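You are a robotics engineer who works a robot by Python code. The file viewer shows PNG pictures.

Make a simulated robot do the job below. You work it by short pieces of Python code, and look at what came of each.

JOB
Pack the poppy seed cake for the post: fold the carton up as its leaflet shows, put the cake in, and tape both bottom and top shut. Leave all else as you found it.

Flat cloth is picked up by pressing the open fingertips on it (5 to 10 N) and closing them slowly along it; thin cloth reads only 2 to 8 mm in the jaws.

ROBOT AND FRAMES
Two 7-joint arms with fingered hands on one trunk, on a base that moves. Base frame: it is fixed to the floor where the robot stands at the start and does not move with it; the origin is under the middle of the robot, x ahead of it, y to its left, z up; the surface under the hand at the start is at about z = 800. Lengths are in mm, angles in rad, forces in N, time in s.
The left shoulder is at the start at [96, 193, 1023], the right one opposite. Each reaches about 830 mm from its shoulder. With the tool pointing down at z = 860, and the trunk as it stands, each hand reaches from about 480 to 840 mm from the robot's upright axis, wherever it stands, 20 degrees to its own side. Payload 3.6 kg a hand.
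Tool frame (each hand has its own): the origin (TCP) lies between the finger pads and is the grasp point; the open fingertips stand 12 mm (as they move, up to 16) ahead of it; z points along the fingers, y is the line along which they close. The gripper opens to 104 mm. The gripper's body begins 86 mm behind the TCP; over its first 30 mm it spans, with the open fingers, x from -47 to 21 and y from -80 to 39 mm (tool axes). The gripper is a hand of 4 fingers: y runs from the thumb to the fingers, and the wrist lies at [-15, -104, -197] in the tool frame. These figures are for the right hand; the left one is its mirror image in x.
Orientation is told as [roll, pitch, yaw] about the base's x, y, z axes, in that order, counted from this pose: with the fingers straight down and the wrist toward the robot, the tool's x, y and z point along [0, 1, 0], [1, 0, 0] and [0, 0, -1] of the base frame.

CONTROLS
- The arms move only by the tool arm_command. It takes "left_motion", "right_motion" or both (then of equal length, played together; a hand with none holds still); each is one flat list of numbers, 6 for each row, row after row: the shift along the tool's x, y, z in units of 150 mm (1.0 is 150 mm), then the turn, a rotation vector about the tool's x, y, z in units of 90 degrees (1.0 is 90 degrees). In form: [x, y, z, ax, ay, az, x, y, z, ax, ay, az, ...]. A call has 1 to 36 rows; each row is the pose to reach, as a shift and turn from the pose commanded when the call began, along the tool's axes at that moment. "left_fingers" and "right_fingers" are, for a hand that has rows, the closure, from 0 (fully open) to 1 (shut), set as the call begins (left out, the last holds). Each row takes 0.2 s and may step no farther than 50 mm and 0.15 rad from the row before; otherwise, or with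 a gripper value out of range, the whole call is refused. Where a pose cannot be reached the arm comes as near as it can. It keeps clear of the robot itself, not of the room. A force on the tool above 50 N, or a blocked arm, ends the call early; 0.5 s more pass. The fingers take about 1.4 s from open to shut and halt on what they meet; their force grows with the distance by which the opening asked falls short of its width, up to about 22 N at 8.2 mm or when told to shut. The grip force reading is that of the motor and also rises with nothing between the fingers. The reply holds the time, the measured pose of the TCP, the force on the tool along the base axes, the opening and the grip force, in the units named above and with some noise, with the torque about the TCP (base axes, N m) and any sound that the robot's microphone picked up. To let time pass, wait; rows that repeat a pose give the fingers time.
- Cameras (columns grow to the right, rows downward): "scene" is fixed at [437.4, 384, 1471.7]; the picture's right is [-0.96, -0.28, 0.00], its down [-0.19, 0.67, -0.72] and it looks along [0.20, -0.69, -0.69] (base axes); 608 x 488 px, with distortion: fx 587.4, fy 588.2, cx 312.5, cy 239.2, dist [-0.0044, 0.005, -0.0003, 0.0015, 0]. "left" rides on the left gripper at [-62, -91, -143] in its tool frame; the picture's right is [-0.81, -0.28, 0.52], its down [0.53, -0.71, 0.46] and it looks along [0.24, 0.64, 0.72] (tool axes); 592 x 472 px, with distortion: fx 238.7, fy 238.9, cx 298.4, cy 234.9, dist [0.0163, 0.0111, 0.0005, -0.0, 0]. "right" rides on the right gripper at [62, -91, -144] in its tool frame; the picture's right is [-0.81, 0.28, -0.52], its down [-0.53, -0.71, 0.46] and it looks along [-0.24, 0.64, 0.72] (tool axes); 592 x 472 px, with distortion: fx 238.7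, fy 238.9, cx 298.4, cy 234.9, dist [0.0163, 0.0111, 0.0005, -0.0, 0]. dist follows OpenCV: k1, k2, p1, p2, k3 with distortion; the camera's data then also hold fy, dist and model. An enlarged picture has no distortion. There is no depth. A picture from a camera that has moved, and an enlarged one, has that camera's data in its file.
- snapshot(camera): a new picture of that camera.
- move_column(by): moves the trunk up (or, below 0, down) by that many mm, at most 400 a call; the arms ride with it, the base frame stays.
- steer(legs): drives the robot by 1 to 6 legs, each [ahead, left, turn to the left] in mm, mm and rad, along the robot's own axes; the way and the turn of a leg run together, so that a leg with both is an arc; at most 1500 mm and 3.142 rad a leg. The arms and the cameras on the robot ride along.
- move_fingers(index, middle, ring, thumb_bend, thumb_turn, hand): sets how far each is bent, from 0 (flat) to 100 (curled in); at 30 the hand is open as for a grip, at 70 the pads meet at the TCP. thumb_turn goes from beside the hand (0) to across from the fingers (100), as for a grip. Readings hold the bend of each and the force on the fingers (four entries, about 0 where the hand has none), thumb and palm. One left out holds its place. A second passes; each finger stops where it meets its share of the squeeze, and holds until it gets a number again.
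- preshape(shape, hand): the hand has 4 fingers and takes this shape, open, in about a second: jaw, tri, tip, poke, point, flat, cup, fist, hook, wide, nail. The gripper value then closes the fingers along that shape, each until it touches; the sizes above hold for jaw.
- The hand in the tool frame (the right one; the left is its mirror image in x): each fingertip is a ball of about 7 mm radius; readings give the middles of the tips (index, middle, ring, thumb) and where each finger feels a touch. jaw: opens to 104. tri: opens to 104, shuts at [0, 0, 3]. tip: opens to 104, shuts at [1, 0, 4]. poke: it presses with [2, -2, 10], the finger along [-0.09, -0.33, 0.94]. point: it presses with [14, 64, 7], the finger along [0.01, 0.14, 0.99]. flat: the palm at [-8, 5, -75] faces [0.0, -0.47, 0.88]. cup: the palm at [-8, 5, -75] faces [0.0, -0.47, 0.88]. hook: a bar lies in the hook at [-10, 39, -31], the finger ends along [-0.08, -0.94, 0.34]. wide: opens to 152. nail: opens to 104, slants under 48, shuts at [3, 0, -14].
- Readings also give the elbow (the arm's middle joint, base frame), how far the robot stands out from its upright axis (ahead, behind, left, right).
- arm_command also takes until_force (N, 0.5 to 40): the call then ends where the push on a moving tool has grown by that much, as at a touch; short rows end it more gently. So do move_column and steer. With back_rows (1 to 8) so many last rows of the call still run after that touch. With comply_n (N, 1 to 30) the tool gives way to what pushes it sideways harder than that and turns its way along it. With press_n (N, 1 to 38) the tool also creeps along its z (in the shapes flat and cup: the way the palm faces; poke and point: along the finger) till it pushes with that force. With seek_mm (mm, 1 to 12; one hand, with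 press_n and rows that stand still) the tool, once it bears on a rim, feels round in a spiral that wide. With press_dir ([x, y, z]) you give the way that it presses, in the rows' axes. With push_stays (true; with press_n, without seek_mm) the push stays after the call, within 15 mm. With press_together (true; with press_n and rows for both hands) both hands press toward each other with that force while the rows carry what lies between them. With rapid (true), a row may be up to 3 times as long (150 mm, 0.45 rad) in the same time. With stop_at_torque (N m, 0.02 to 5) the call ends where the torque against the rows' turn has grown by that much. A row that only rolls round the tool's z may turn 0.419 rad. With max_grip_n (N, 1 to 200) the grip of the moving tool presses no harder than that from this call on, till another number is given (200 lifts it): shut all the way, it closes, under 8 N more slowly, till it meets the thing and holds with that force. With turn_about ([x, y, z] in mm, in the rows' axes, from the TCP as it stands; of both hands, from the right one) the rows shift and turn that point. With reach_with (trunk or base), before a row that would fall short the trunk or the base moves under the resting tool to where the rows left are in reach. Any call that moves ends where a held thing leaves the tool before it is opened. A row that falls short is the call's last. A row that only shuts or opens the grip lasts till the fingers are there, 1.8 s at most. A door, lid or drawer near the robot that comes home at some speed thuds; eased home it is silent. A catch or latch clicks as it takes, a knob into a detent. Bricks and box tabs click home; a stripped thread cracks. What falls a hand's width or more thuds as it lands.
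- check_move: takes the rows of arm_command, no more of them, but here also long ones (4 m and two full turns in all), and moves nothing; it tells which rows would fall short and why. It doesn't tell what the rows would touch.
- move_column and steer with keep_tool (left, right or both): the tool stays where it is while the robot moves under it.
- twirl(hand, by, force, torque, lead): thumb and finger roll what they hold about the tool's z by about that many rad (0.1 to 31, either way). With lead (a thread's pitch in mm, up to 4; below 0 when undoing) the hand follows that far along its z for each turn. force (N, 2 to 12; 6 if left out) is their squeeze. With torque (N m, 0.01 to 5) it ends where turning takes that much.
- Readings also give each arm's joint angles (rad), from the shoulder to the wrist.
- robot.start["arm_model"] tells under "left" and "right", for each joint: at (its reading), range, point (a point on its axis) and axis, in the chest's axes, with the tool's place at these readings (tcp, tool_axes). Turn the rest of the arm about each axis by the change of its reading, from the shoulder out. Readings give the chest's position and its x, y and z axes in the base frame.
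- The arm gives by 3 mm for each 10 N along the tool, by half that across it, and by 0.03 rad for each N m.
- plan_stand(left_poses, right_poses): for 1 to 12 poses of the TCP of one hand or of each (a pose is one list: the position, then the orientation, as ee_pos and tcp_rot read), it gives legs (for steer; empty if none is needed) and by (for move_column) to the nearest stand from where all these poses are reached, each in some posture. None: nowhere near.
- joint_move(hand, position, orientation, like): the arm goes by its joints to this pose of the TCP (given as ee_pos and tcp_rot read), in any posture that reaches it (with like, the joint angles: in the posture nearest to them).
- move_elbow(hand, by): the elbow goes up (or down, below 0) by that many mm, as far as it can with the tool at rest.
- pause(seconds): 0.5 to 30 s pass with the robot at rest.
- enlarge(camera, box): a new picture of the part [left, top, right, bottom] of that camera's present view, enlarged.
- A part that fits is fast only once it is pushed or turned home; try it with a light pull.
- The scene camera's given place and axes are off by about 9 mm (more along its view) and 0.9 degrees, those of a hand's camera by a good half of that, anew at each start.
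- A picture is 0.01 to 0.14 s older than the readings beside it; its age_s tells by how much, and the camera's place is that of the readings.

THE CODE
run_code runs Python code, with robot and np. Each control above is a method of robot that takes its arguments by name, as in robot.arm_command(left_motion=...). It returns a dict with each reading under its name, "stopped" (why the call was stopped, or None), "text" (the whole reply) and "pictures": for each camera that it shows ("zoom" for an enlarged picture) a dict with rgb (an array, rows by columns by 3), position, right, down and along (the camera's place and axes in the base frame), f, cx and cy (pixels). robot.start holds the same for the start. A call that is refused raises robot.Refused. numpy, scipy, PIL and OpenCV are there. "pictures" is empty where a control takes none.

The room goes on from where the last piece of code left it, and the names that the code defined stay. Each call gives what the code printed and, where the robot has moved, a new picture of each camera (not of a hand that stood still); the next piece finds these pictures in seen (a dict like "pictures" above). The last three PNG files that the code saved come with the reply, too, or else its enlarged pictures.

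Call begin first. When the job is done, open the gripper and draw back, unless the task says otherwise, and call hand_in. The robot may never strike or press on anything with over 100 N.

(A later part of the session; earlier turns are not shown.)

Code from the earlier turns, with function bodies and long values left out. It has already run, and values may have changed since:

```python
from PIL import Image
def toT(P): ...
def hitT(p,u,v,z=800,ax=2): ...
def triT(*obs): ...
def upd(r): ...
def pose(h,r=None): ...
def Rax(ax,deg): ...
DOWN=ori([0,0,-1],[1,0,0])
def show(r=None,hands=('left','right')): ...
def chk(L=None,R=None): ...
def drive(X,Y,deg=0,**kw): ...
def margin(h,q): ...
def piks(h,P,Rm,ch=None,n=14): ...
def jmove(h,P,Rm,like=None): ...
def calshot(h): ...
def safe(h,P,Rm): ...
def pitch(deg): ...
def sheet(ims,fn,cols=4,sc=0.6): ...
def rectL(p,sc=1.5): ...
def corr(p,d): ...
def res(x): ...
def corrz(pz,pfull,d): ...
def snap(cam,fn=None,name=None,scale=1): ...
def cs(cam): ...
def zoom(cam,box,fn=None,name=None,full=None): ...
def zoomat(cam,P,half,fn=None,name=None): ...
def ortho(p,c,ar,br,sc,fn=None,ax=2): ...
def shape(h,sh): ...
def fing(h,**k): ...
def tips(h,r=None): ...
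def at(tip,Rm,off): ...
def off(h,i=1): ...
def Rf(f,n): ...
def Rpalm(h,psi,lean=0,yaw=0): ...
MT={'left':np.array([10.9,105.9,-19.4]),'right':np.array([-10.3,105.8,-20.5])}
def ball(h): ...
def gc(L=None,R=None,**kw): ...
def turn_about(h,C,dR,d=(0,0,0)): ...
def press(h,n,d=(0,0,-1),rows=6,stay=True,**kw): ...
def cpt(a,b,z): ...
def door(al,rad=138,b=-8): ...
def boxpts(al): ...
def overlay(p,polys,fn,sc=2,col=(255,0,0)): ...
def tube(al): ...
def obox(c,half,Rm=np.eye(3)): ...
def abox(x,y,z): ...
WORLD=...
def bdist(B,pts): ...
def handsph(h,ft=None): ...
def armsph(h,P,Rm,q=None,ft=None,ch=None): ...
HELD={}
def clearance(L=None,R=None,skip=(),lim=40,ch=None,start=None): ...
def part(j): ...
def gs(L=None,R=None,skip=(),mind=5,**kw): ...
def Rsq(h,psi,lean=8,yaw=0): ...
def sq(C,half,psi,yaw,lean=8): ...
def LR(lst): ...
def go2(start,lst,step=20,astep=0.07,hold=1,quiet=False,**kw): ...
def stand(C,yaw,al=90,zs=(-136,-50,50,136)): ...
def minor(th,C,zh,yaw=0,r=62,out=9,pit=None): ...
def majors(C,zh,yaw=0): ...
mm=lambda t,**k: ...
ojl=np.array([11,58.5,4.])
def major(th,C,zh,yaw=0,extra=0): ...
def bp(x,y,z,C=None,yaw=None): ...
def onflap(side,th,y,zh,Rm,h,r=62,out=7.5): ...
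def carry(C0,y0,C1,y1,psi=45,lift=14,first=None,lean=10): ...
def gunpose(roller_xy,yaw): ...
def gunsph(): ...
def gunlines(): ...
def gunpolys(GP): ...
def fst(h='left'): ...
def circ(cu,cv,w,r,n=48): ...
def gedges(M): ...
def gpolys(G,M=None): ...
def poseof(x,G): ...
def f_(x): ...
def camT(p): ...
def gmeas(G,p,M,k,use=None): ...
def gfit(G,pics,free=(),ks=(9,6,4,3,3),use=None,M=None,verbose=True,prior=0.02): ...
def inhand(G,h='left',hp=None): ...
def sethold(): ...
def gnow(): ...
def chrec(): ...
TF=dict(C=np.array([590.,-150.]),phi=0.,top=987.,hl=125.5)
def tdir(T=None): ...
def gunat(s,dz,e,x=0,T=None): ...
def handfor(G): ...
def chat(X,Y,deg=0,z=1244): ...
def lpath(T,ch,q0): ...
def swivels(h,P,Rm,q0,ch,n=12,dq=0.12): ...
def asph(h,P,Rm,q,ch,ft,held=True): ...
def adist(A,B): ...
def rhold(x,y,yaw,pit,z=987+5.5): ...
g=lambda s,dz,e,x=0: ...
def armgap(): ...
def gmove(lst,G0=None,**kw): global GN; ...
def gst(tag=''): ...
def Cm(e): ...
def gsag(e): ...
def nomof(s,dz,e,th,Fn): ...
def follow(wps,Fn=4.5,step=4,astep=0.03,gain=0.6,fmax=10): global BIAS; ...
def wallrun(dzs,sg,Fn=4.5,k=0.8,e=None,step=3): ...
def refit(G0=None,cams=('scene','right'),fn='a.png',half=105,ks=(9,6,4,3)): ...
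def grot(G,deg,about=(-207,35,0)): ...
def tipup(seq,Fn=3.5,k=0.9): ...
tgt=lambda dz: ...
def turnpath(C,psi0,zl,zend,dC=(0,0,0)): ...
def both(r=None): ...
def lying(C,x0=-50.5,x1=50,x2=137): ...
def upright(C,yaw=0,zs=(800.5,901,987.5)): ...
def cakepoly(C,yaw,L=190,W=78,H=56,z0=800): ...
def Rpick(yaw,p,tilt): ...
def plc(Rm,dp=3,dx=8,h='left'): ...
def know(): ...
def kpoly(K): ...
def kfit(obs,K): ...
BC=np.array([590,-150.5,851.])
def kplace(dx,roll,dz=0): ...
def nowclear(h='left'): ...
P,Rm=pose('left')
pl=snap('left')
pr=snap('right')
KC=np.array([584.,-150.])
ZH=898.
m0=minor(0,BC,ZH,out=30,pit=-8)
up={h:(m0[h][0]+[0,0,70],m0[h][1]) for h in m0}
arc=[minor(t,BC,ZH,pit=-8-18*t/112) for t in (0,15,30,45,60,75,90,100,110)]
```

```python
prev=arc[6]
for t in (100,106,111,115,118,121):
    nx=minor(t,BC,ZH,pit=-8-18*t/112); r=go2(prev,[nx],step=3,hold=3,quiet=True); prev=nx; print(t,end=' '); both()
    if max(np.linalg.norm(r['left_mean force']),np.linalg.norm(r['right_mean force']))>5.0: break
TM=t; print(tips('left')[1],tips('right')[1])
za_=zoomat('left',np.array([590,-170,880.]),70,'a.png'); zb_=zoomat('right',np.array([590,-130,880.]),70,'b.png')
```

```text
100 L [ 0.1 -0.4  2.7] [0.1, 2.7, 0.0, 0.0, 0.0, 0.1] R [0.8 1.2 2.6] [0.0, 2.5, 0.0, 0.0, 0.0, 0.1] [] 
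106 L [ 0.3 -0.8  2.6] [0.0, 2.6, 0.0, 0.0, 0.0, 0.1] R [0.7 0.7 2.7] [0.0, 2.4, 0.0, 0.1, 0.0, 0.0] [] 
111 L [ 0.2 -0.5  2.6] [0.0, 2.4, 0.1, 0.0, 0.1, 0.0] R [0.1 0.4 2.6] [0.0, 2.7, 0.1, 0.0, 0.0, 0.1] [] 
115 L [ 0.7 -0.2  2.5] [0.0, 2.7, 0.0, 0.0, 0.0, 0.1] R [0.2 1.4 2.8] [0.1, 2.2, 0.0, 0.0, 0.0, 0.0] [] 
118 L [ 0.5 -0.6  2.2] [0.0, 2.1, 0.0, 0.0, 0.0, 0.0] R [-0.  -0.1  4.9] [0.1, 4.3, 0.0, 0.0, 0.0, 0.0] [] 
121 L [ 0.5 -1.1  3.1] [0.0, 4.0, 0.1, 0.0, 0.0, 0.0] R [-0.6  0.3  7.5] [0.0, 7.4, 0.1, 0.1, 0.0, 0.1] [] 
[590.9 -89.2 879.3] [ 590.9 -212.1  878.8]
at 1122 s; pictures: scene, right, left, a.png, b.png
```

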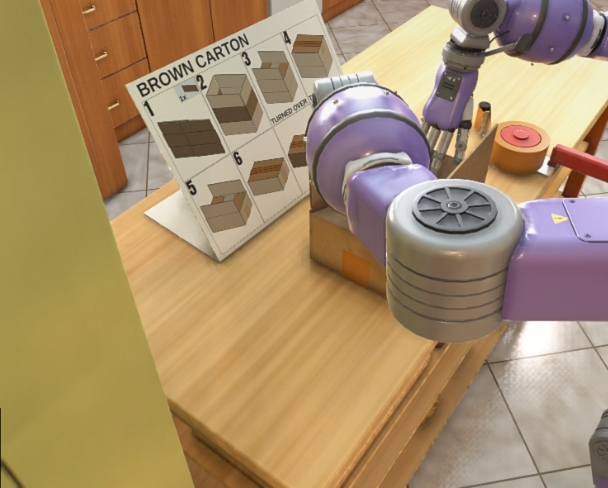

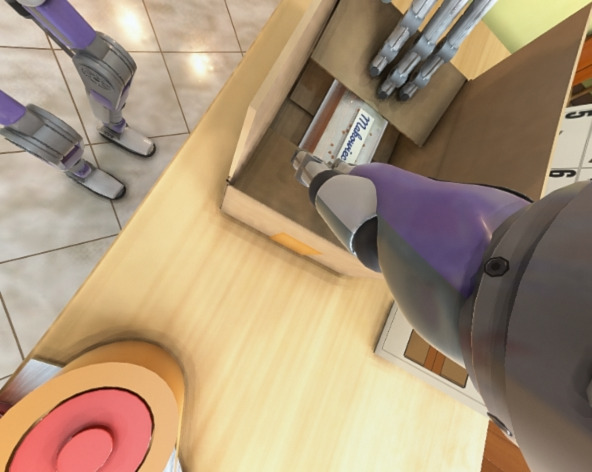

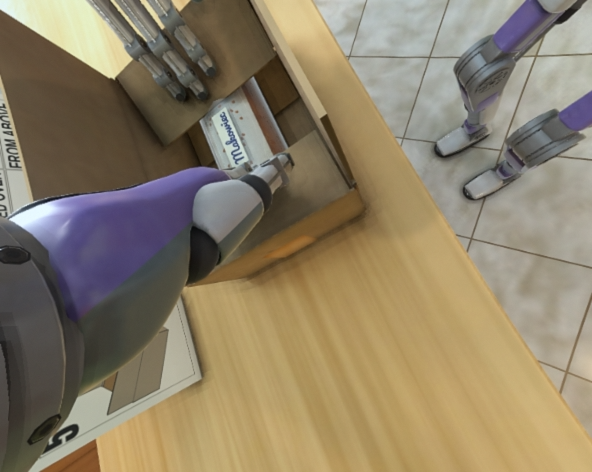

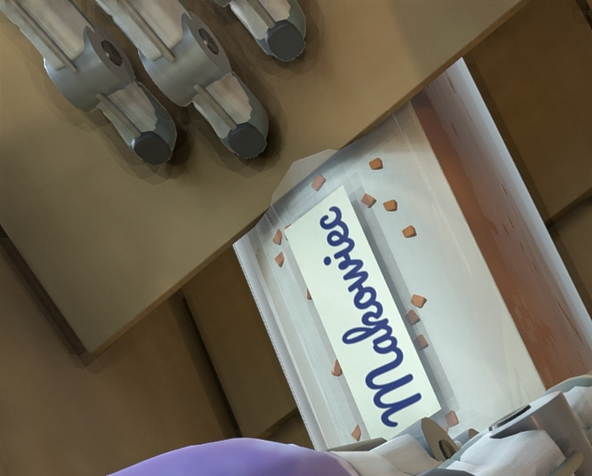

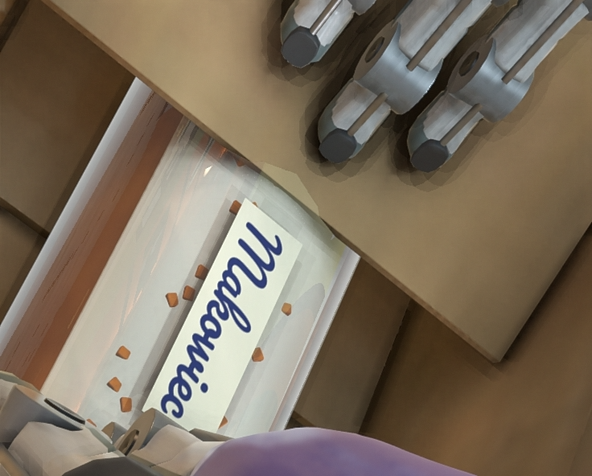

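```python
nx={'left':minor(120,BC,ZH,pit=-8-18*120/112)['left'],'right':minor(117,BC,ZH,pit=-8-18*117/112)['right']}
r=go2(prev,[nx],step=3,hold=2,quiet=True); both(); prev=nx
r=upd(robot.pause(seconds=10)); both(); r=upd(robot.pause(seconds=10)); both()
for t in (105,95,85,75,65,55):
    nx=minor(t,BC,ZH,pit=-8-18*t/112); r=go2(prev,[nx],step=4,hold=3,quiet=True); prev=nx; print(t,end=' '); both()
    if max(r['left_finger forces'][:3]+r['right_finger forces'][:3])<0.15: break
za_=zoomat('left',np.array([590,-200,910.]),110,'a.png'); zb_=zoomat('right',np.array([590,-100,910.]),110,'b.png')
```

```text
L [ 0.6 -1.   3.7] [0.1, 3.3, 0.0, 0.0, 0.1, 0.0] R [-0.5  1.3  4.9] [0.0, 5.2, 0.0, 0.0, 0.1, 0.0] [] 
L [-0.1 -1.3  3.2] [0.0, 3.6, 0.1, 0.0, 0.1, 0.0] R [0.1 1.3 4.3] [0.0, 6.0, 0.1, 0.0, 0.1, 0.1] [] 
L [-0.1 -1.3  3.1] [0.0, 3.2, 0.1, 0.1, 0.0, 0.1] R [0.1 1.8 3.7] [0.0, 4.2, 0.0, 0.0, 0.0, 0.0] [] 
105 L [-0.3 -0.   0.8] [0.0, 0.7, 0.0, 0.0, 0.0, 0.0] R [-0.1  0.6  1. ] [0.1, 1.1, 0.1, 0.0, 0.0, 0.0] [] 
95 L [-0.1 -0.1  0.3] [0.1, 0.7, 0.1, 0.1, 0.1, 0.1] R [ 0.1 -0.1  0.5] [0.1, 0.7, 0.1, 0.0, 0.1, 0.0] [] 
85 L [ 0.1 -0.   0. ] [0.1, 0.0, 0.1, 0.0, 0.0, 0.0] R [0.5 0.1 0.1] [0.0, 0.0, 0.0, 0.0, 0.1, 0.0] []
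at 1148 s; pictures: scene, right, left, a.png, b.png
```

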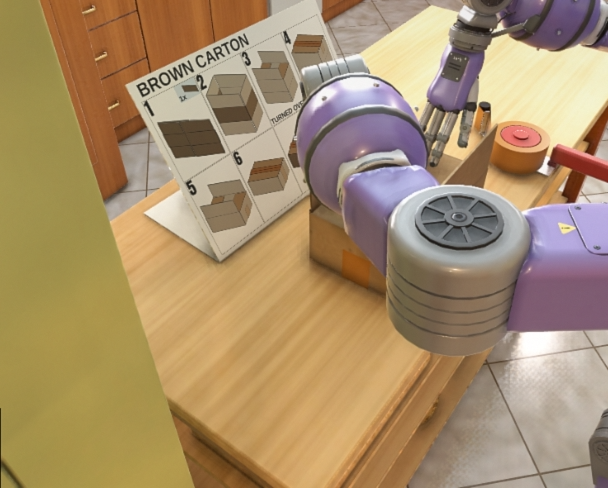

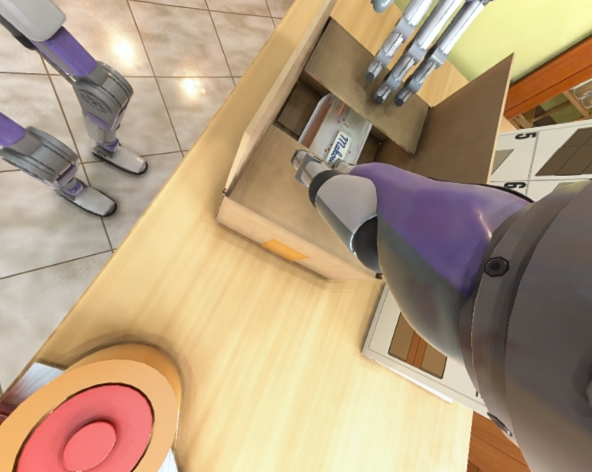

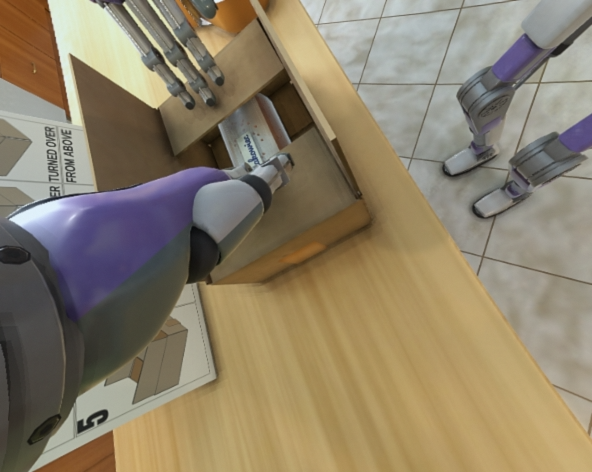

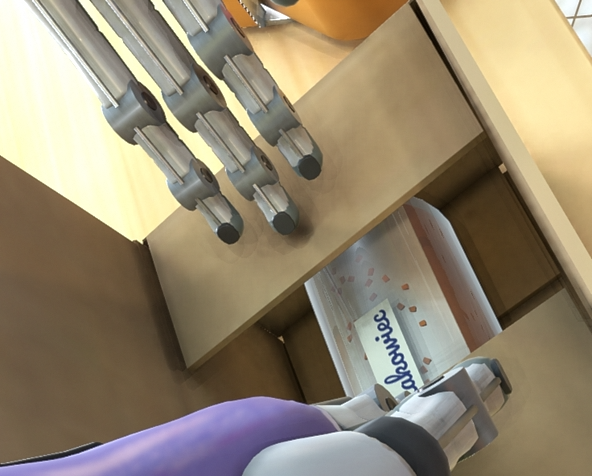

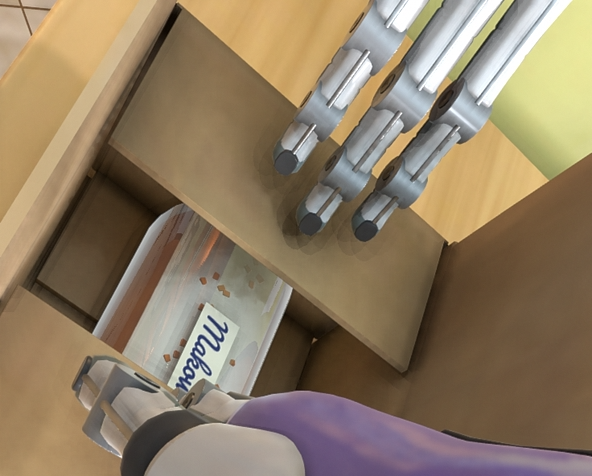

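```python
hi={h:(prev[h][0]+[0,(25 if h=='left' else -25),70],prev[h][1]) for h in prev}
r=go2(prev,[hi],step=12,hold=2,quiet=True); r=upd(robot.pause(seconds=3))
za_=zoomat('left',np.array([590,-170,900.]),125); zb_=zoomat('right',np.array([590,-130,900.]),125)
def minpoly(th,sg,zh=899.5):
    t=np.radians(th); y0=BC[1]+sg*123.5; y1=y0-sg*85*np.sin(t); z1=zh+85*np.cos(t)
    return [[BC[0]-82,y0,zh],[BC[0]-82,y1,z1],[BC[0]+82,y1,z1],[BC[0]+82,y0,zh]]
sheet([overlay(p,[minpoly(90,1),minpoly(90,-1)]+upright(BC),None,sc=1,col=(0,0,255)) for p in (za_,zb_)],'a.png',cols=2,sc=1.6)
```

```text
at 1153 s; pictures: scene, right, left, a.png
```

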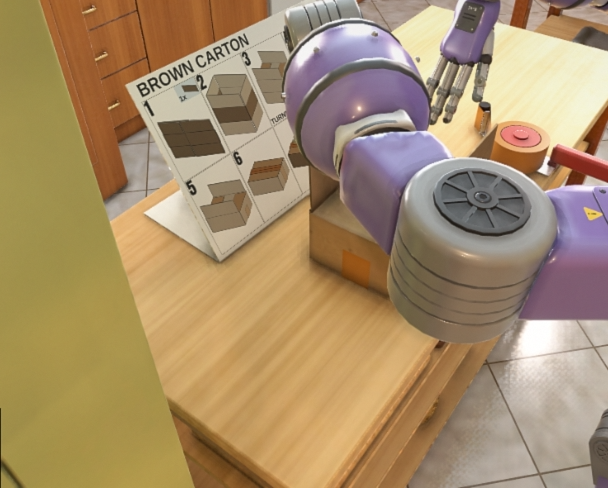

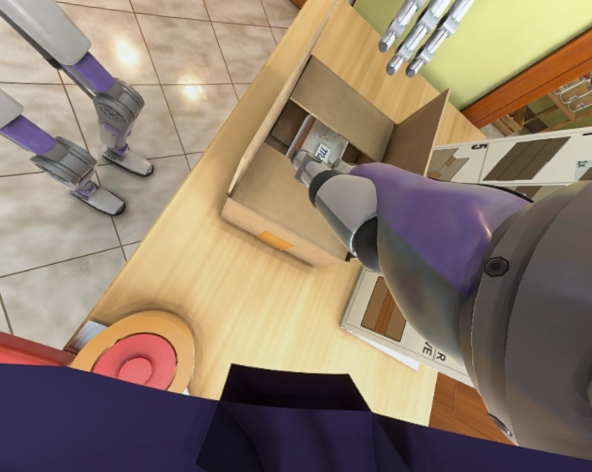

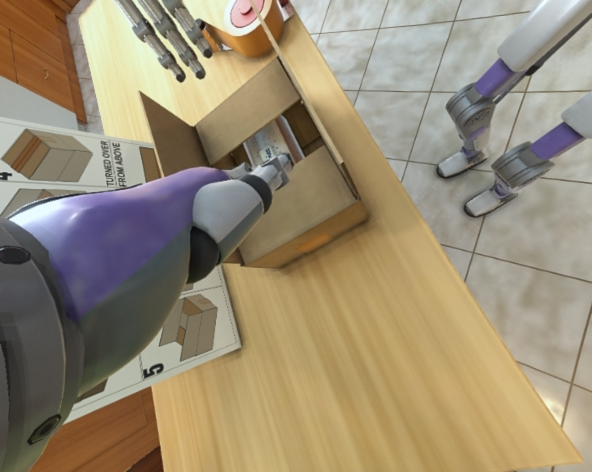

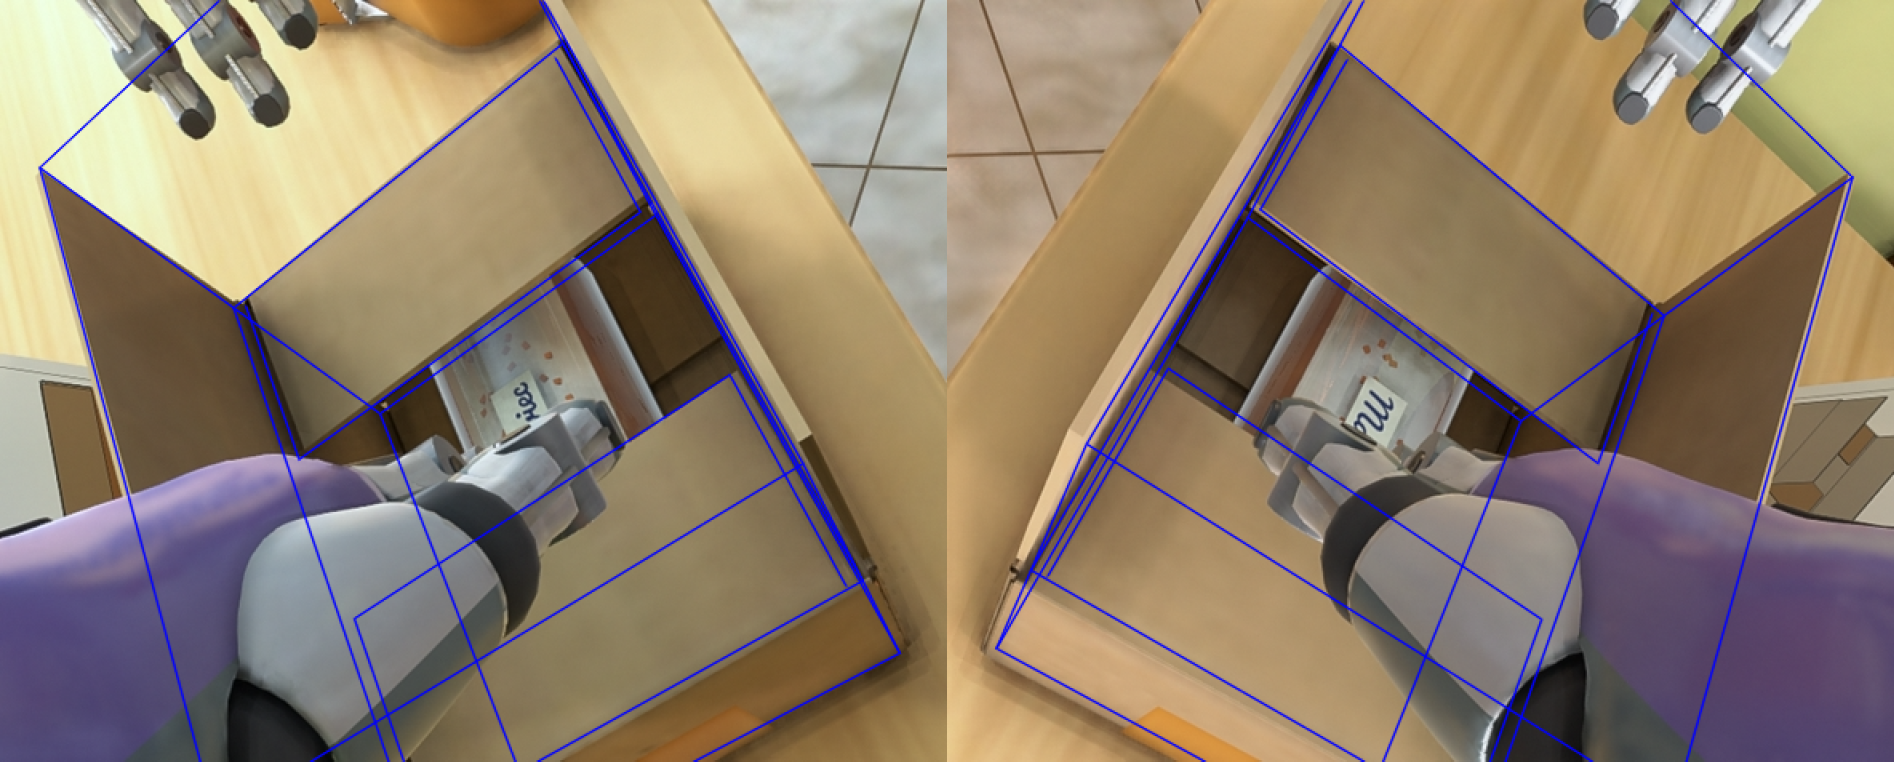

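```python
k=1/1.6
print('right minor tip',triT((za_,647*k,196*k),(zb_,(1170-947)*k,369*k)))
print('left minor tip',triT((za_,735*k,373*k),(zb_,(1252-947)*k,207*k)))
print('near wall top R',triT((za_,563*k,38*k),(zb_,(1017-947)*k,566*k)),'L',triT((za_,872*k,572*k),(zb_,(1332-947)*k,44*k)))
print('far R',hitT(za_,235*k,303*k,901),'far L',hitT(zb_,(1662-947)*k,305*k,901))
print('near flap top L',hitT(za_,806*k,434*k,987),'R',hitT(zb_,(1075-947)*k,433*k,987),'far flap top',hitT(za_,42*k,168*k,987),hitT(zb_,(1847-947)*k,172*k,987))
```

```text
right minor tip (array([ 506.1, -190.5,  901.8]), [2.9, 2.9])
left minor tip (array([ 505.8, -112.1,  898.1]), [0.4, 0.4])
near wall top R (array([ 500.6, -276.8,  901.4]), [1.3, 1.3]) L (array([500. , -26.5, 900. ]), [0.6, 0.6])
far R [ 675.4 -276.8  901. ] far L [674.6 -21.4 901. ]
near flap top L [499.4 -31.2 987. ] R [ 500.  -274.6  987. ] far flap top [ 676.4 -275.   987. ] [674.9 -24.7 987. ]
at 1153 s; pictures: none, as the robot has not moved
```

```python
BC=np.array([587.7,-150.5,851.]); BY=0; ZM=899.5
WORLD['carton']=obox(np.array([BC[0],BC[1],851.]),np.array([87.5,125.5,51.])); majors(BC,ZM)
print(ojl)
M0=major(0,BC,ZM,extra=14); Mup={h:(M0[h][0]+[0,0,62],M0[h][1]) for h in M0}
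w={'left':(np.array([590,-20,1090.]),Rax('z',-45)@pitch(-5)),'right':(np.array([480,-340,1070.]),Rax('z',55)@pitch(5))}
r=gs(**LR([w]),step=25,astep=0.1,quiet=True)
r=upd(robot.move_fingers(index=30,middle=30,ring=30,thumb_bend=0,thumb_turn=0,hand='left')); r=upd(robot.pause(seconds=1)); fst()
arcM=[major(t,BC,ZM) for t in (0,12,24,36,48,58,66)]
clearance(**LR([Mup,M0]),lim=50); clearance(**LR([Mup,M0]+arcM),skip=('majN','majF'),lim=50); chk(**LR([Mup,M0]+arcM));
```

```text
[11.  58.5  4. ]
clear: all > 40
left bend [31.0, 30.0, 30.0, 0.0, 3.0] ff [0.0, 0.1, 0.0, 0.0, 0.0, 0.0] F [0.1, 1.1, 0.2] M [0.0, 0.0, 0.0] t 1156.9
   tips [[-6.4, 58.1, 3.1], [11.2, 58.6, 3.9], [28.1, 60.1, 0.2], [-107.6, -45.3, -90.0]] []
clear: {('left', 'majF'): (12, 2, 'finger'), ('right', 'majN'): (8, 2, 'finger')}
clear: {('left', 'carton'): (27, 9, 'finger'), ('right', 'carton'): (19, 9, 'finger'), ('both', 'arms'): (44, 9, 'camera/wrist')}
right hand would fall short: row 1, 2, 3, 4, 5, 6 (row 1: joint 4 at its end (1 is at the shoulder); short by 90.0 mm and 0.209 rad; another posture of the arm reaches the last pose; with reach_with the robot looks for a place from which the rows are in reach)
left fingertips at the last pose, as now bent (base frame): [[526.0, -359.0, 937.0], [533.0, -343.0, 936.0], [540.0, -327.0, 940.0], [394.0, -418.0, 1030.0]]
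right fingertips at the last pose, as now bent (base frame): [[455.0, -326.0, 936.0], [468.0, -348.0, 929.0], [463.0, -371.0, 935.0], [409.0, -306.0, 952.0]]
at 1157 s; pictures: scene, right, left
```

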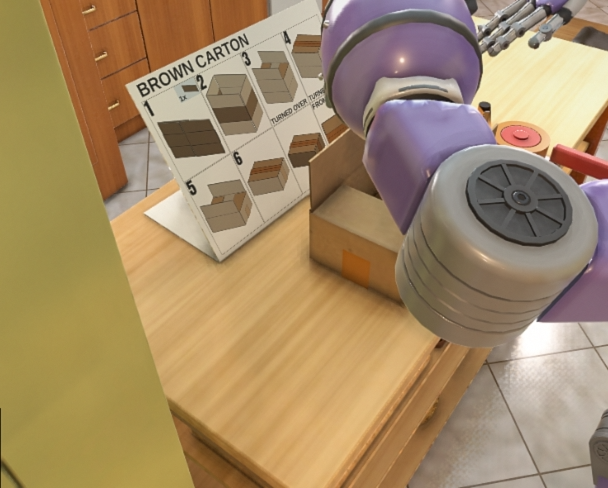

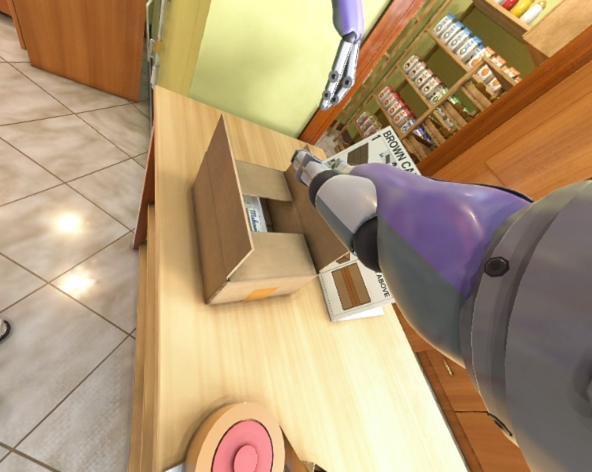

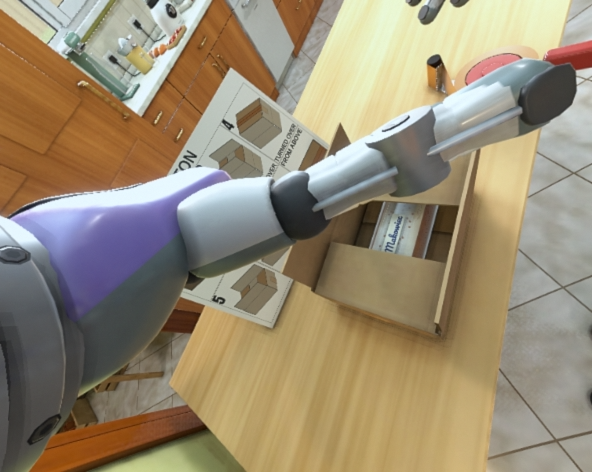

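```python
import inspect
print(M0); print(Mup); print(len(arcM))
show()
```

```text
{'left': (array([ 637.2, -147.5,  970.5]), array([[ 0.,  1.,  0.],
       [ 1.,  0.,  0.],
       [ 0.,  0., -1.]])), 'right': (array([ 386.3, -206.5,  928.5]), array([[-0.5,  0.9,  0.1],
       [ 0.9,  0.5,  0.1],
       [ 0. ,  0.1, -1. ]]))}
{'left': (array([ 637.2, -147.5, 1032.5]), array([[ 0.,  1.,  0.],
       [ 1.,  0.,  0.],
       [ 0.,  0., -1.]])), 'right': (array([ 386.3, -206.5,  990.5]), array([[-0.5,  0.9,  0.1],
       [ 0.9,  0.5,  0.1],
       [ 0. ,  0.1, -1. ]]))}
7
L P [ 587.9  -17.6 1089.9] z [  -6.    6. -100.] y [ 70. -71.  -9.] F [-0.3  1.1  0.2] gap 157.8 g 0.0 ff [0.0, 0.1, 0.0, 0.0, 0.0, 0.0] elb [ 339.  254. 1235.]
R P [ 479.1 -341.5 1071.1] z [   4.    7. -100.] y [57. 82.  8.] F [-0.2 -0.1  0.7] gap 0.0 g 0.1 ff [0.0, 0.0, 0.1, 0.0, 0.1, 0.0] elb [ 237. -620. 1118.]
at 1157 s; pictures: none, as the robot has not moved
```

```python
print(MT,ojl,WORLD.keys(),TF)
snap('scene','a.png',scale=2)
```

```text
{'left': array([ 10.9, 105.9, -19.4]), 'right': array([-10.3, 105.8, -20.5])} [11.  58.5  4. ] dict_keys(['table', 'wall', 'leaflet', 'gunroll', 'gunhandle', 'carton', 'majN', 'majF']) {'C': array([ 587.5, -150.5]), 'phi': 0.0, 'top': 987.5, 'hl': 125.5}
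at 1157 s; pictures: a.png
```

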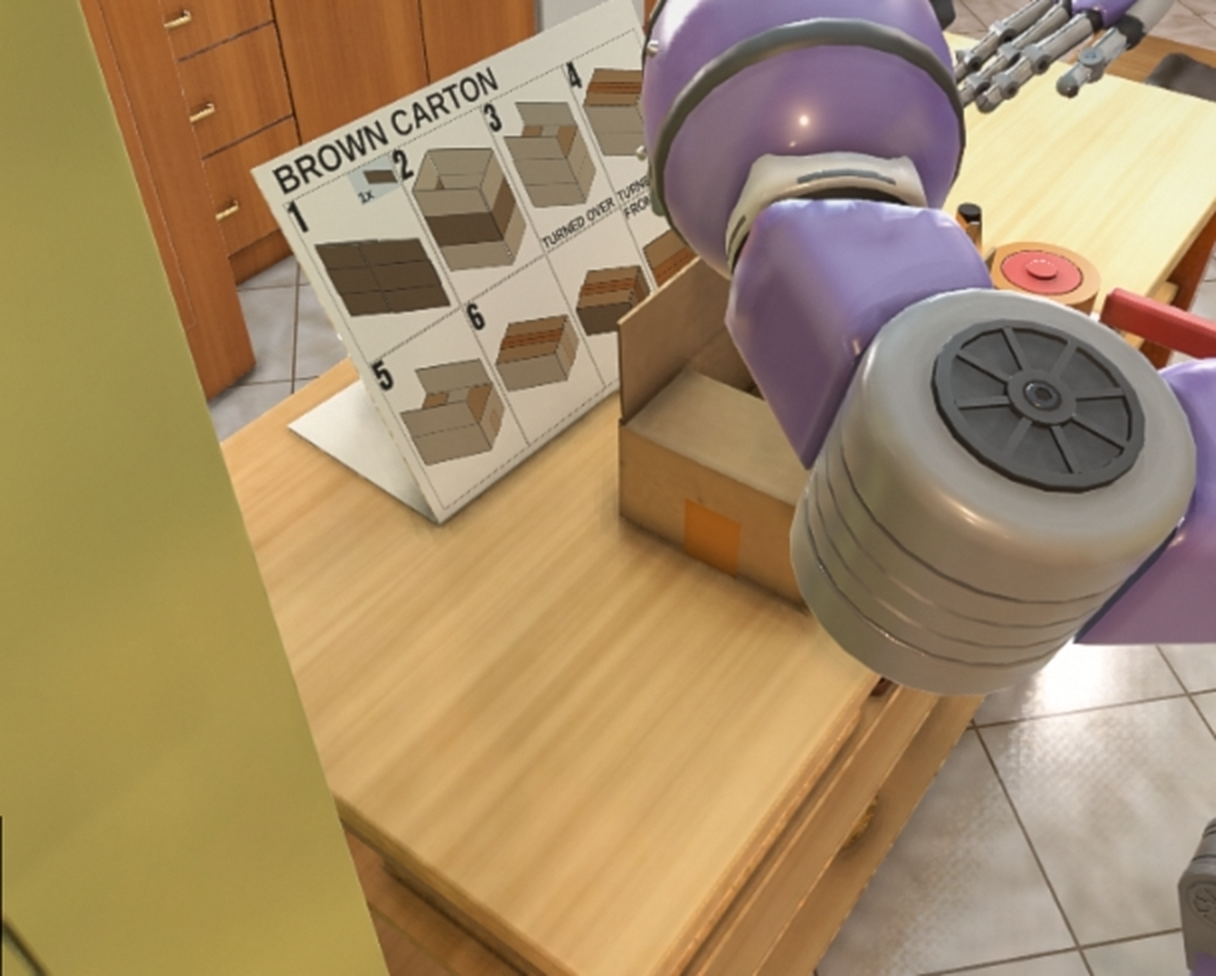

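```python
r=drive(-50,-149,0,keep_tool='both'); show()
print(chk(L=[Mup['left'],M0['left']]+[a['left'] for a in arcM],R=[Mup['right'],M0['right']]+[a['right'] for a in arcM]))
clearance(L=[Mup['left'],M0['left']],R=[Mup['right'],M0['right']])
```

```text
base T [ -52.6 -147.8] heading rel 0.1 chest [  -6.7 -149.3 1208.2] trunk [-430.0, 106.0] out [718.0, 260.0, 404.0, 498.0]
L P [ 588.1  -17.8 1089.9] z [  -6.    6. -100.] y [ 71. -70.  -9.] F [-0.2  0.5 -0.3] gap 157.6 g 0.1 ff [0.0, 0.0, 0.0, 0.1, 0.0, 0.0] elb [ 286.  188. 1232.]
R P [ 479.  -341.1 1071.2] z [   5.    7. -100.] y [57. 81.  8.] F [ 0.4 -0.6  0.1] gap 0.0 g 0.1 ff [0.1, 0.1, 0.0, 0.0, 0.0, 0.0] elb [ 208. -568. 1109.]
every row is in reach
left fingertips at the last pose, as now bent (base frame): [[525.0, -357.0, 937.0], [531.0, -341.0, 936.0], [538.0, -326.0, 940.0], [391.0, -415.0, 1030.0]]
right fingertips at the last pose, as now bent (base frame): [[454.0, -327.0, 935.0], [467.0, -348.0, 929.0], [463.0, -371.0, 935.0], [409.0, -307.0, 952.0]]
{'stopped': None, 'text': 'every row is in reach\nleft fingertips at the last pose, as now bent (base frame): [[525.0, -357.0, 937.0], [531.0, -341.0, 936.0], [538.0, -326.0, 940.0], [391.0, -415.0, 1030.0]]\nright fingertips at the last pose, as now bent (base frame): [[454.0, -327.0, 935.0], [467.0, -348.0, 929.0], [463.0, -371.0, 935.0], [409.0, -307.0, 952.0]]', 'every row is in reach': '', 'left fingertips at the last pose, as now bent (base frame)': [[525.0, -357.0, 937.0], [531.0, -341.0, 936.0], [538.0, -326.0, 940.0], [391.0, -415.0, 1030.0]], 'right fingertips at the last pose, as now bent (base frame)': [[454.0, -327.0, 935.0], [467.0, -348.0, 929.0], [463.0, -371.0, 935.0], [409.0, -307.0, 952.0]], 'pictures': {}}
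clear: {('left', 'majF'): (13, 2, 'finger'), ('right', 'majN'): (8, 2, 'finger')}
at 1160 s; pictures: scene
```

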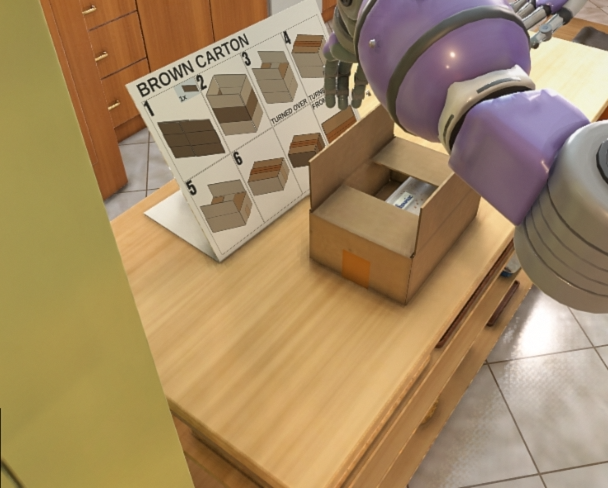

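```python
r=gs(L=[Mup['left']],R=[Mup['right']],mind=0)
r=gc(L=[M0['left']],R=[M0['right']],step=15,hold=1)
print(tips('left')); print(tips('right'))
sheet([zoomat('scene',[588,-150,940],130)['rgb'] if False else Image.fromarray(zoomat('scene',[588,-150,940],130)['rgb'])],'a.png',cols=1,sc=1.4) if False else zoomat('scene',[588,-150,940],130,'a.png')
```

```text
clear: {('left', 'majF'): (36, 1, 'finger'), ('right', 'majN'): (31, 1, 'finger')}
L P [ 637.1 -147.6 1030.3] z [  -0.    0. -100.] y [100.  -0.  -0.] F [-0.2 -0.2 -0.8] gap 157.9 g 0.0 ff [0.0, 0.0, 0.0, 0.1, 0.1, 0.0] elb [ 320.   68. 1225.]
R P [ 385.7 -206.1  991.7] z [ 12.   7. -99.] y [86. 50. 14.] F [ 0.  -0.4 -0.2] gap 0.0 g 0.2 ff [0.1, 0.0, 0.0, 0.1, 0.0, 0.1] elb [ 203. -530. 1035.]
L P [ 635.6 -147.3  972.2] z [  -0.   -0. -100.] y [100.   0.  -0.] F [0.2 0.4 0. ] gap 157.9 g 0.0 ff [0.0, 0.0, 0.0, 0.0, 0.0, 0.1] elb [ 322.   67. 1201.]
R P [ 388.3 -205.9  927. ] z [ 12.   7. -99.] y [86. 50. 14.] F [ 0.   0.2 -0.1] gap 0.0 g 0.0 ff [0.1, 0.1, 0.0, 0.0, 0.0, 0.0] elb [ 174. -535. 1011.]
[[ 694.2 -152.6  968.5]
 [ 694.1 -136.   968.2]
 [ 695.6 -119.1  971.9]
 [ 589.3 -254.1 1062. ]]
[[ 461.9 -149.4  965.8]
 [ 481.3 -165.4  958.2]
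 [ 486.  -188.4  964.3]
 [ 412.  -146.3  981.6]]
at 1163 s; pictures: scene, right, left, a.png
```

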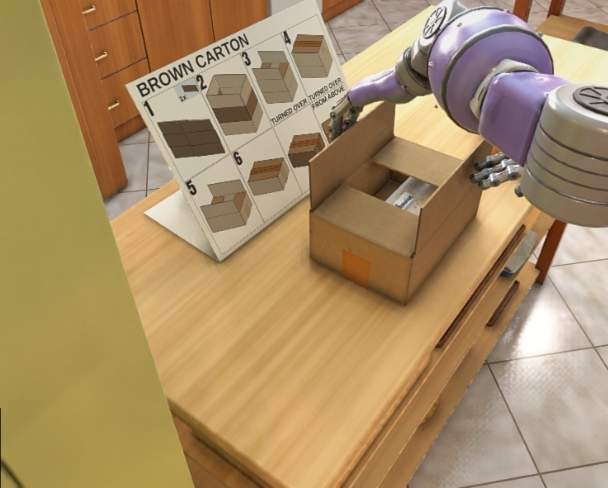

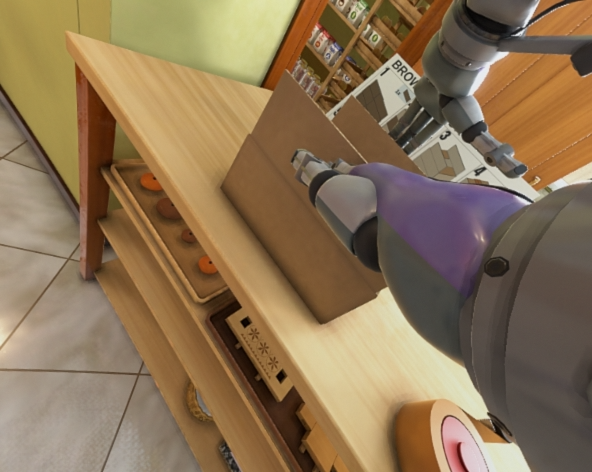

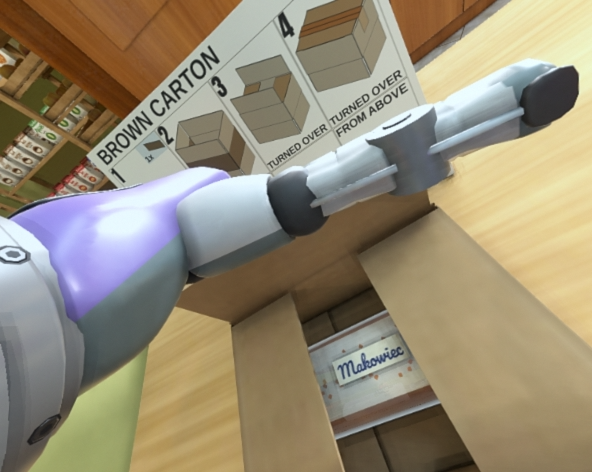

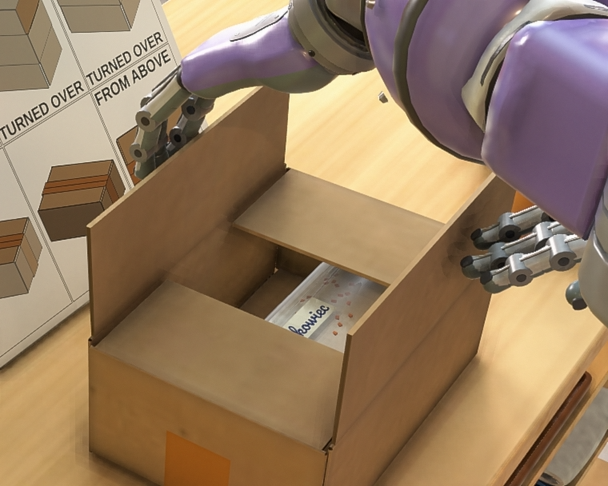

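```python
prev=M0
for th in (0,12,24,36):
    nx=major(th,BC,ZM)
    r=go2(prev,[nx],step=8,hold=2,quiet=True); prev=nx
    print(th,'L',toT(r['left_mean force']),r['left_finger forces'][:3],'R',toT(r['right_mean force']),r['right_finger forces'][:3],r['stopped'])
    if r['stopped'] or max(np.linalg.norm(r['left_mean force']),np.linalg.norm(r['right_mean force']))>8: break
zoomat('scene',[588,-150,920],130,'a.png')
```

```text
0 L [ 2.  -0.1  0.2] [1.7, 0.0, 0.0] R [-3.  -0.8  0.8] [0.0, 0.1, 3.1] None
12 L [ 3.9  0.9 -0.7] [3.9, 0.0, 0.1] R [-5.3 -0.8  0.7] [0.1, 0.1, 5.8] None
24 L [6.2 0.9 0.2] [2.0, 4.4, 0.0] R [-6.1 -1.1  1.1] [0.0, 0.0, 5.8] None
36 L [6.7 0.4 0.9] [2.1, 4.0, 0.0] R [-6.2 -1.7  2.1] [0.0, 1.5, 4.3] None
at 1168 s; pictures: scene, right, left, a.png
```

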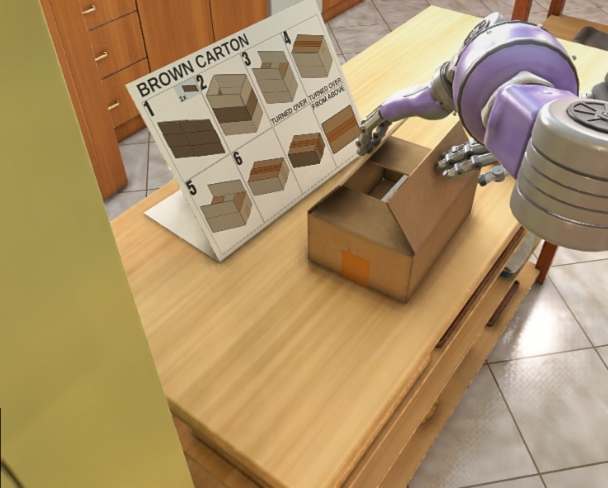

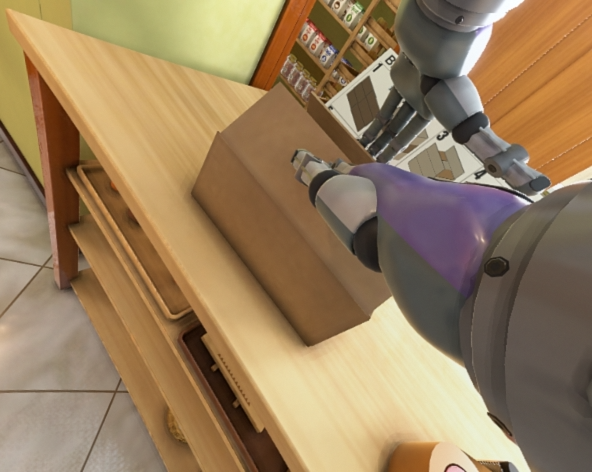

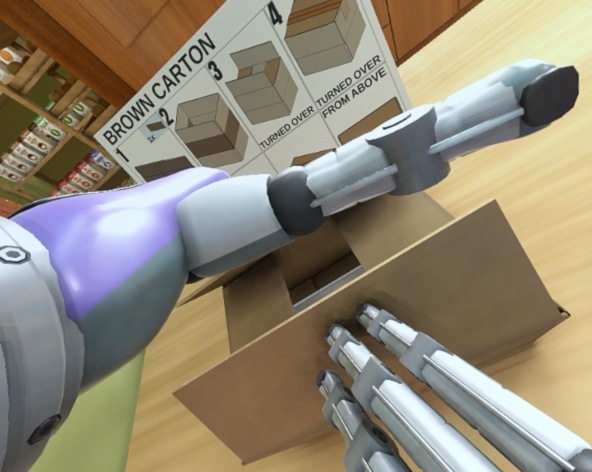

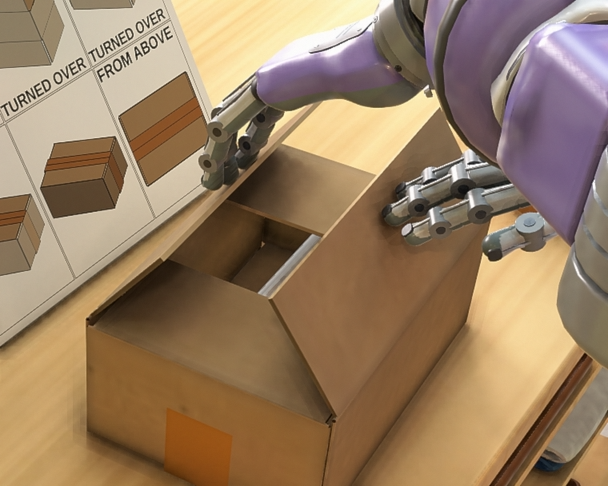

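```python
for th in (46,56,66):
    nx=major(th,BC,ZM)
    r=go2(prev,[nx],step=6,hold=2,quiet=True); prev=nx
    print(th,'L',toT(r['left_mean force']),r['left_finger forces'][:3],'R',toT(r['right_mean force']),r['right_finger forces'][:3],r['stopped'],armgap())
    if r['stopped'] or max(np.linalg.norm(r['left_mean force']),np.linalg.norm(r['right_mean force']))>11: break
zoomat('scene',[588,-150,920],130,'a.png')
```

```text
46 L [5.1 0.8 2.4] [2.2, 3.2, 0.0] R [-3.7 -1.2  3.6] [0.1, 4.8, 0.7] None (np.float64(55.860541402005865), 'thumb/finger')
56 L [4.3 0.1 3.6] [2.7, 2.0, 0.1] R [-2.9 -1.7  4.5] [0.0, 4.5, 0.9] None (np.float64(54.10175187543041), 'thumb/palm')
66 L [2.9 0.6 3.5] [2.8, 1.2, 0.1] R [-2.6 -0.4  5.2] [0.0, 4.8, 0.7] None (np.float64(41.73034289326859), 'finger/finger')
at 1172 s; pictures: scene, right, left, a.png
```

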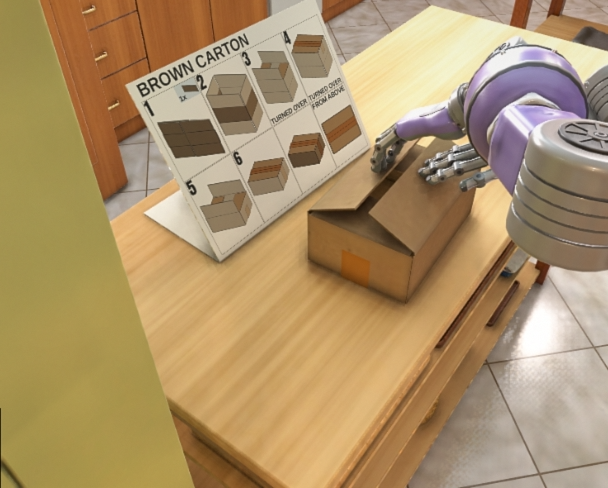

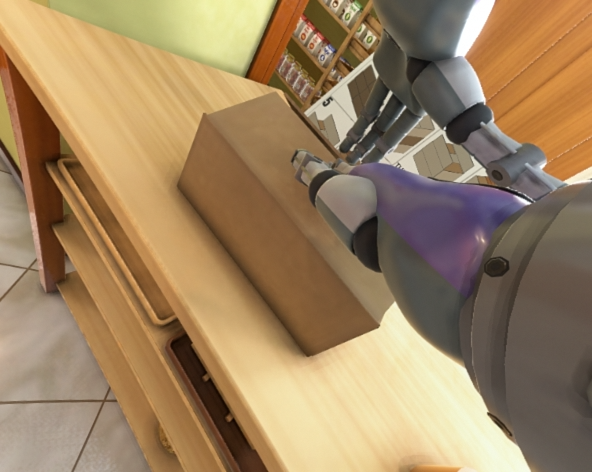

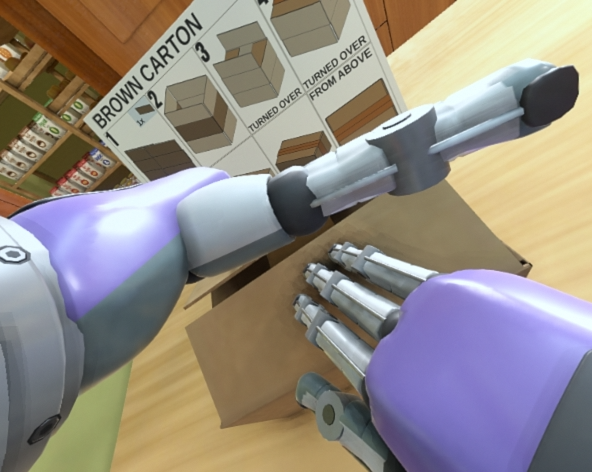

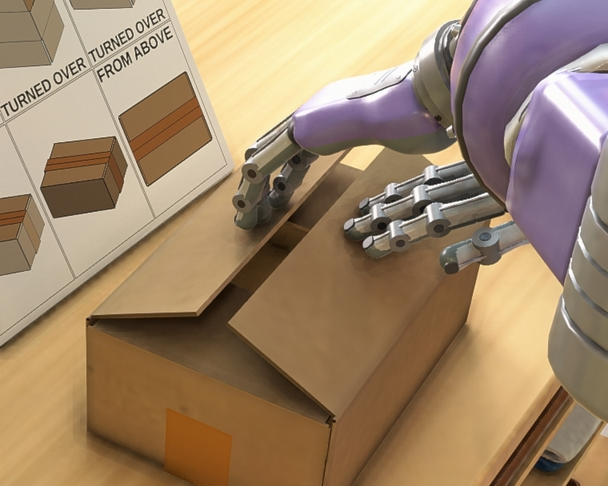

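```python
r=upd(robot.pause(seconds=6)); print(toT(r['left_mean force']),toT(r['right_mean force']))
r=go2({'left':prev['left']},[{'left':major(t,BC,ZM)['left']} for t in (55,44,33)]+[{'left':major(30,BC,ZM,extra=14)['left']}],step=8,hold=1)
Rr=lambda yaw,pit: Rax('z',yaw)@Rax('y',pit)@Rf([1,0,0],[0,0,-1])
seqR=[onflap(-1,70,-14,ZM,Rr(32,16),'right'),onflap(-1,77,-12,ZM,Rr(35,10),'right'),onflap(-1,84,-10,ZM,Rr(38,6),'right'),onflap(-1,90,-10,ZM,Rr(40,4),'right')]
print(prev['right'][0],[s[0] for s in seqR])
Lup=(np.array([600,0,1090.]),Rax('z',-45)@DOWN)
clearance(L=[(pose('left')[0]+[0,0,80],None),Lup],R=[pose('right'),pose('right')]+seqR,skip=('majN','majF','carton'))
chk(R=seqR);
zoomat('scene',[588,-150,920],130,'a.png')
```

```text
[1.7 0.1 3.1] [-1.1  0.5  4. ]
L P [ 600.9 -146.6  976.9] z [  -0.   -0. -100.] y [100.   0.  -0.] F [-1.1  0.9 -0.3] gap 154.2 g 0.1 ff [0.0, 0.1, 0.1, 0.0, 0.1, 0.0] elb [ 319.   93. 1207.]
[ 464.7 -206.5  897.5] [array([ 468.8, -208.3,  885.7]), array([ 478.3, -208.1,  868.5]), array([ 486. , -208. ,  854.8]), array([ 490.4, -209.4,  845.2])]
clear: all > 40
every row is in reach
right fingertips at the last pose, as now bent (base frame): [[457.0, -329.0, 902.0], [476.0, -347.0, 900.0], [474.0, -370.0, 902.0], [406.0, -317.0, 907.0]]
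at 1181 s; pictures: scene, left, a.png
```

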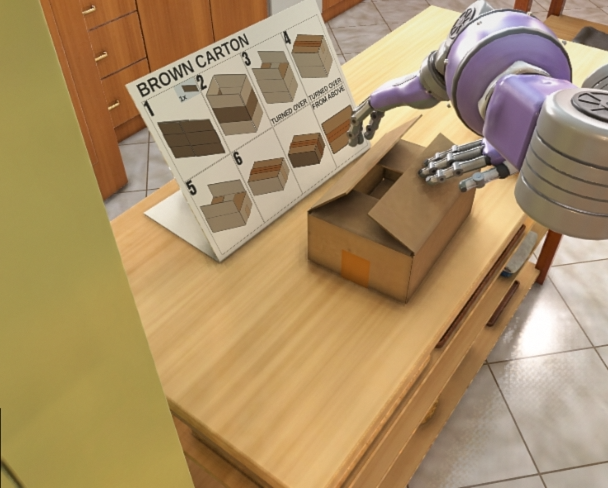

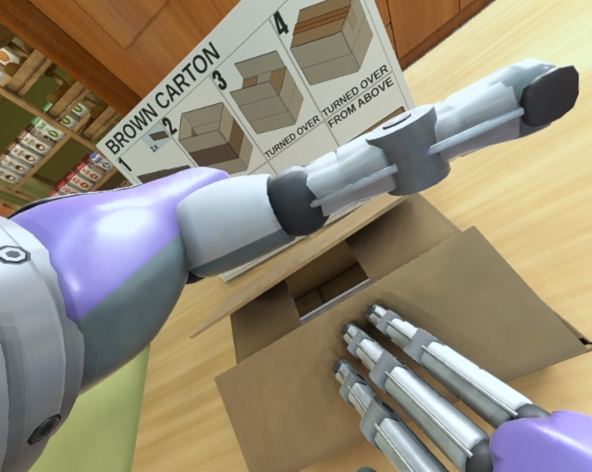

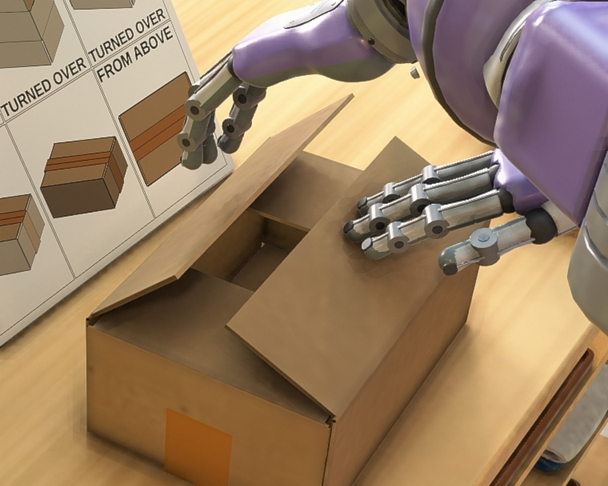

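```python
r=gc(L=[(pose('left')[0]+[0,0,80],None),Lup],quiet=True)
pr={'right':prev['right']}
for k,s in enumerate(seqR):
    if k==3: s=(s[0]+[0,0,3],s[1])
    r=go2(pr,[{'right':s}],step=6,astep=0.04,hold=2,quiet=True); pr={'right':s}
    print(k,'R',toT(r['right_mean force']),r['right_finger forces'],r['stopped'],tips('right')[:,2])
    if r['stopped'] or np.linalg.norm(r['right_mean force'])>13: break
r=shape('left','flat')
zoomat('scene',[588,-150,920],130,'a.png')
```

```text
0 R [0.5 0.1 4.2] [0.1, 3.2, 0.8, 0.0, 0.0, 0.0] None [933.7 931.3 932.3 945.7]
1 R [-0.9 -1.7  4. ] [0.1, 3.8, 0.2, 0.1, 0.0, 0.0] None [925.2 921.7 924.2 932.8]
2 R [-0.7 -1.7  4.2] [0.0, 3.5, 0.7, 0.0, 0.0, 0.0] None [915.7 914.7 915.9 920.3]
3 R [-1.4 -0.8  3.7] [0.4, 2.8, 0.5, 0.0, 0.0, 0.0] None [913.5 912.6 912.2 916.5]
at 1190 s; pictures: scene, right, left, a.png
```

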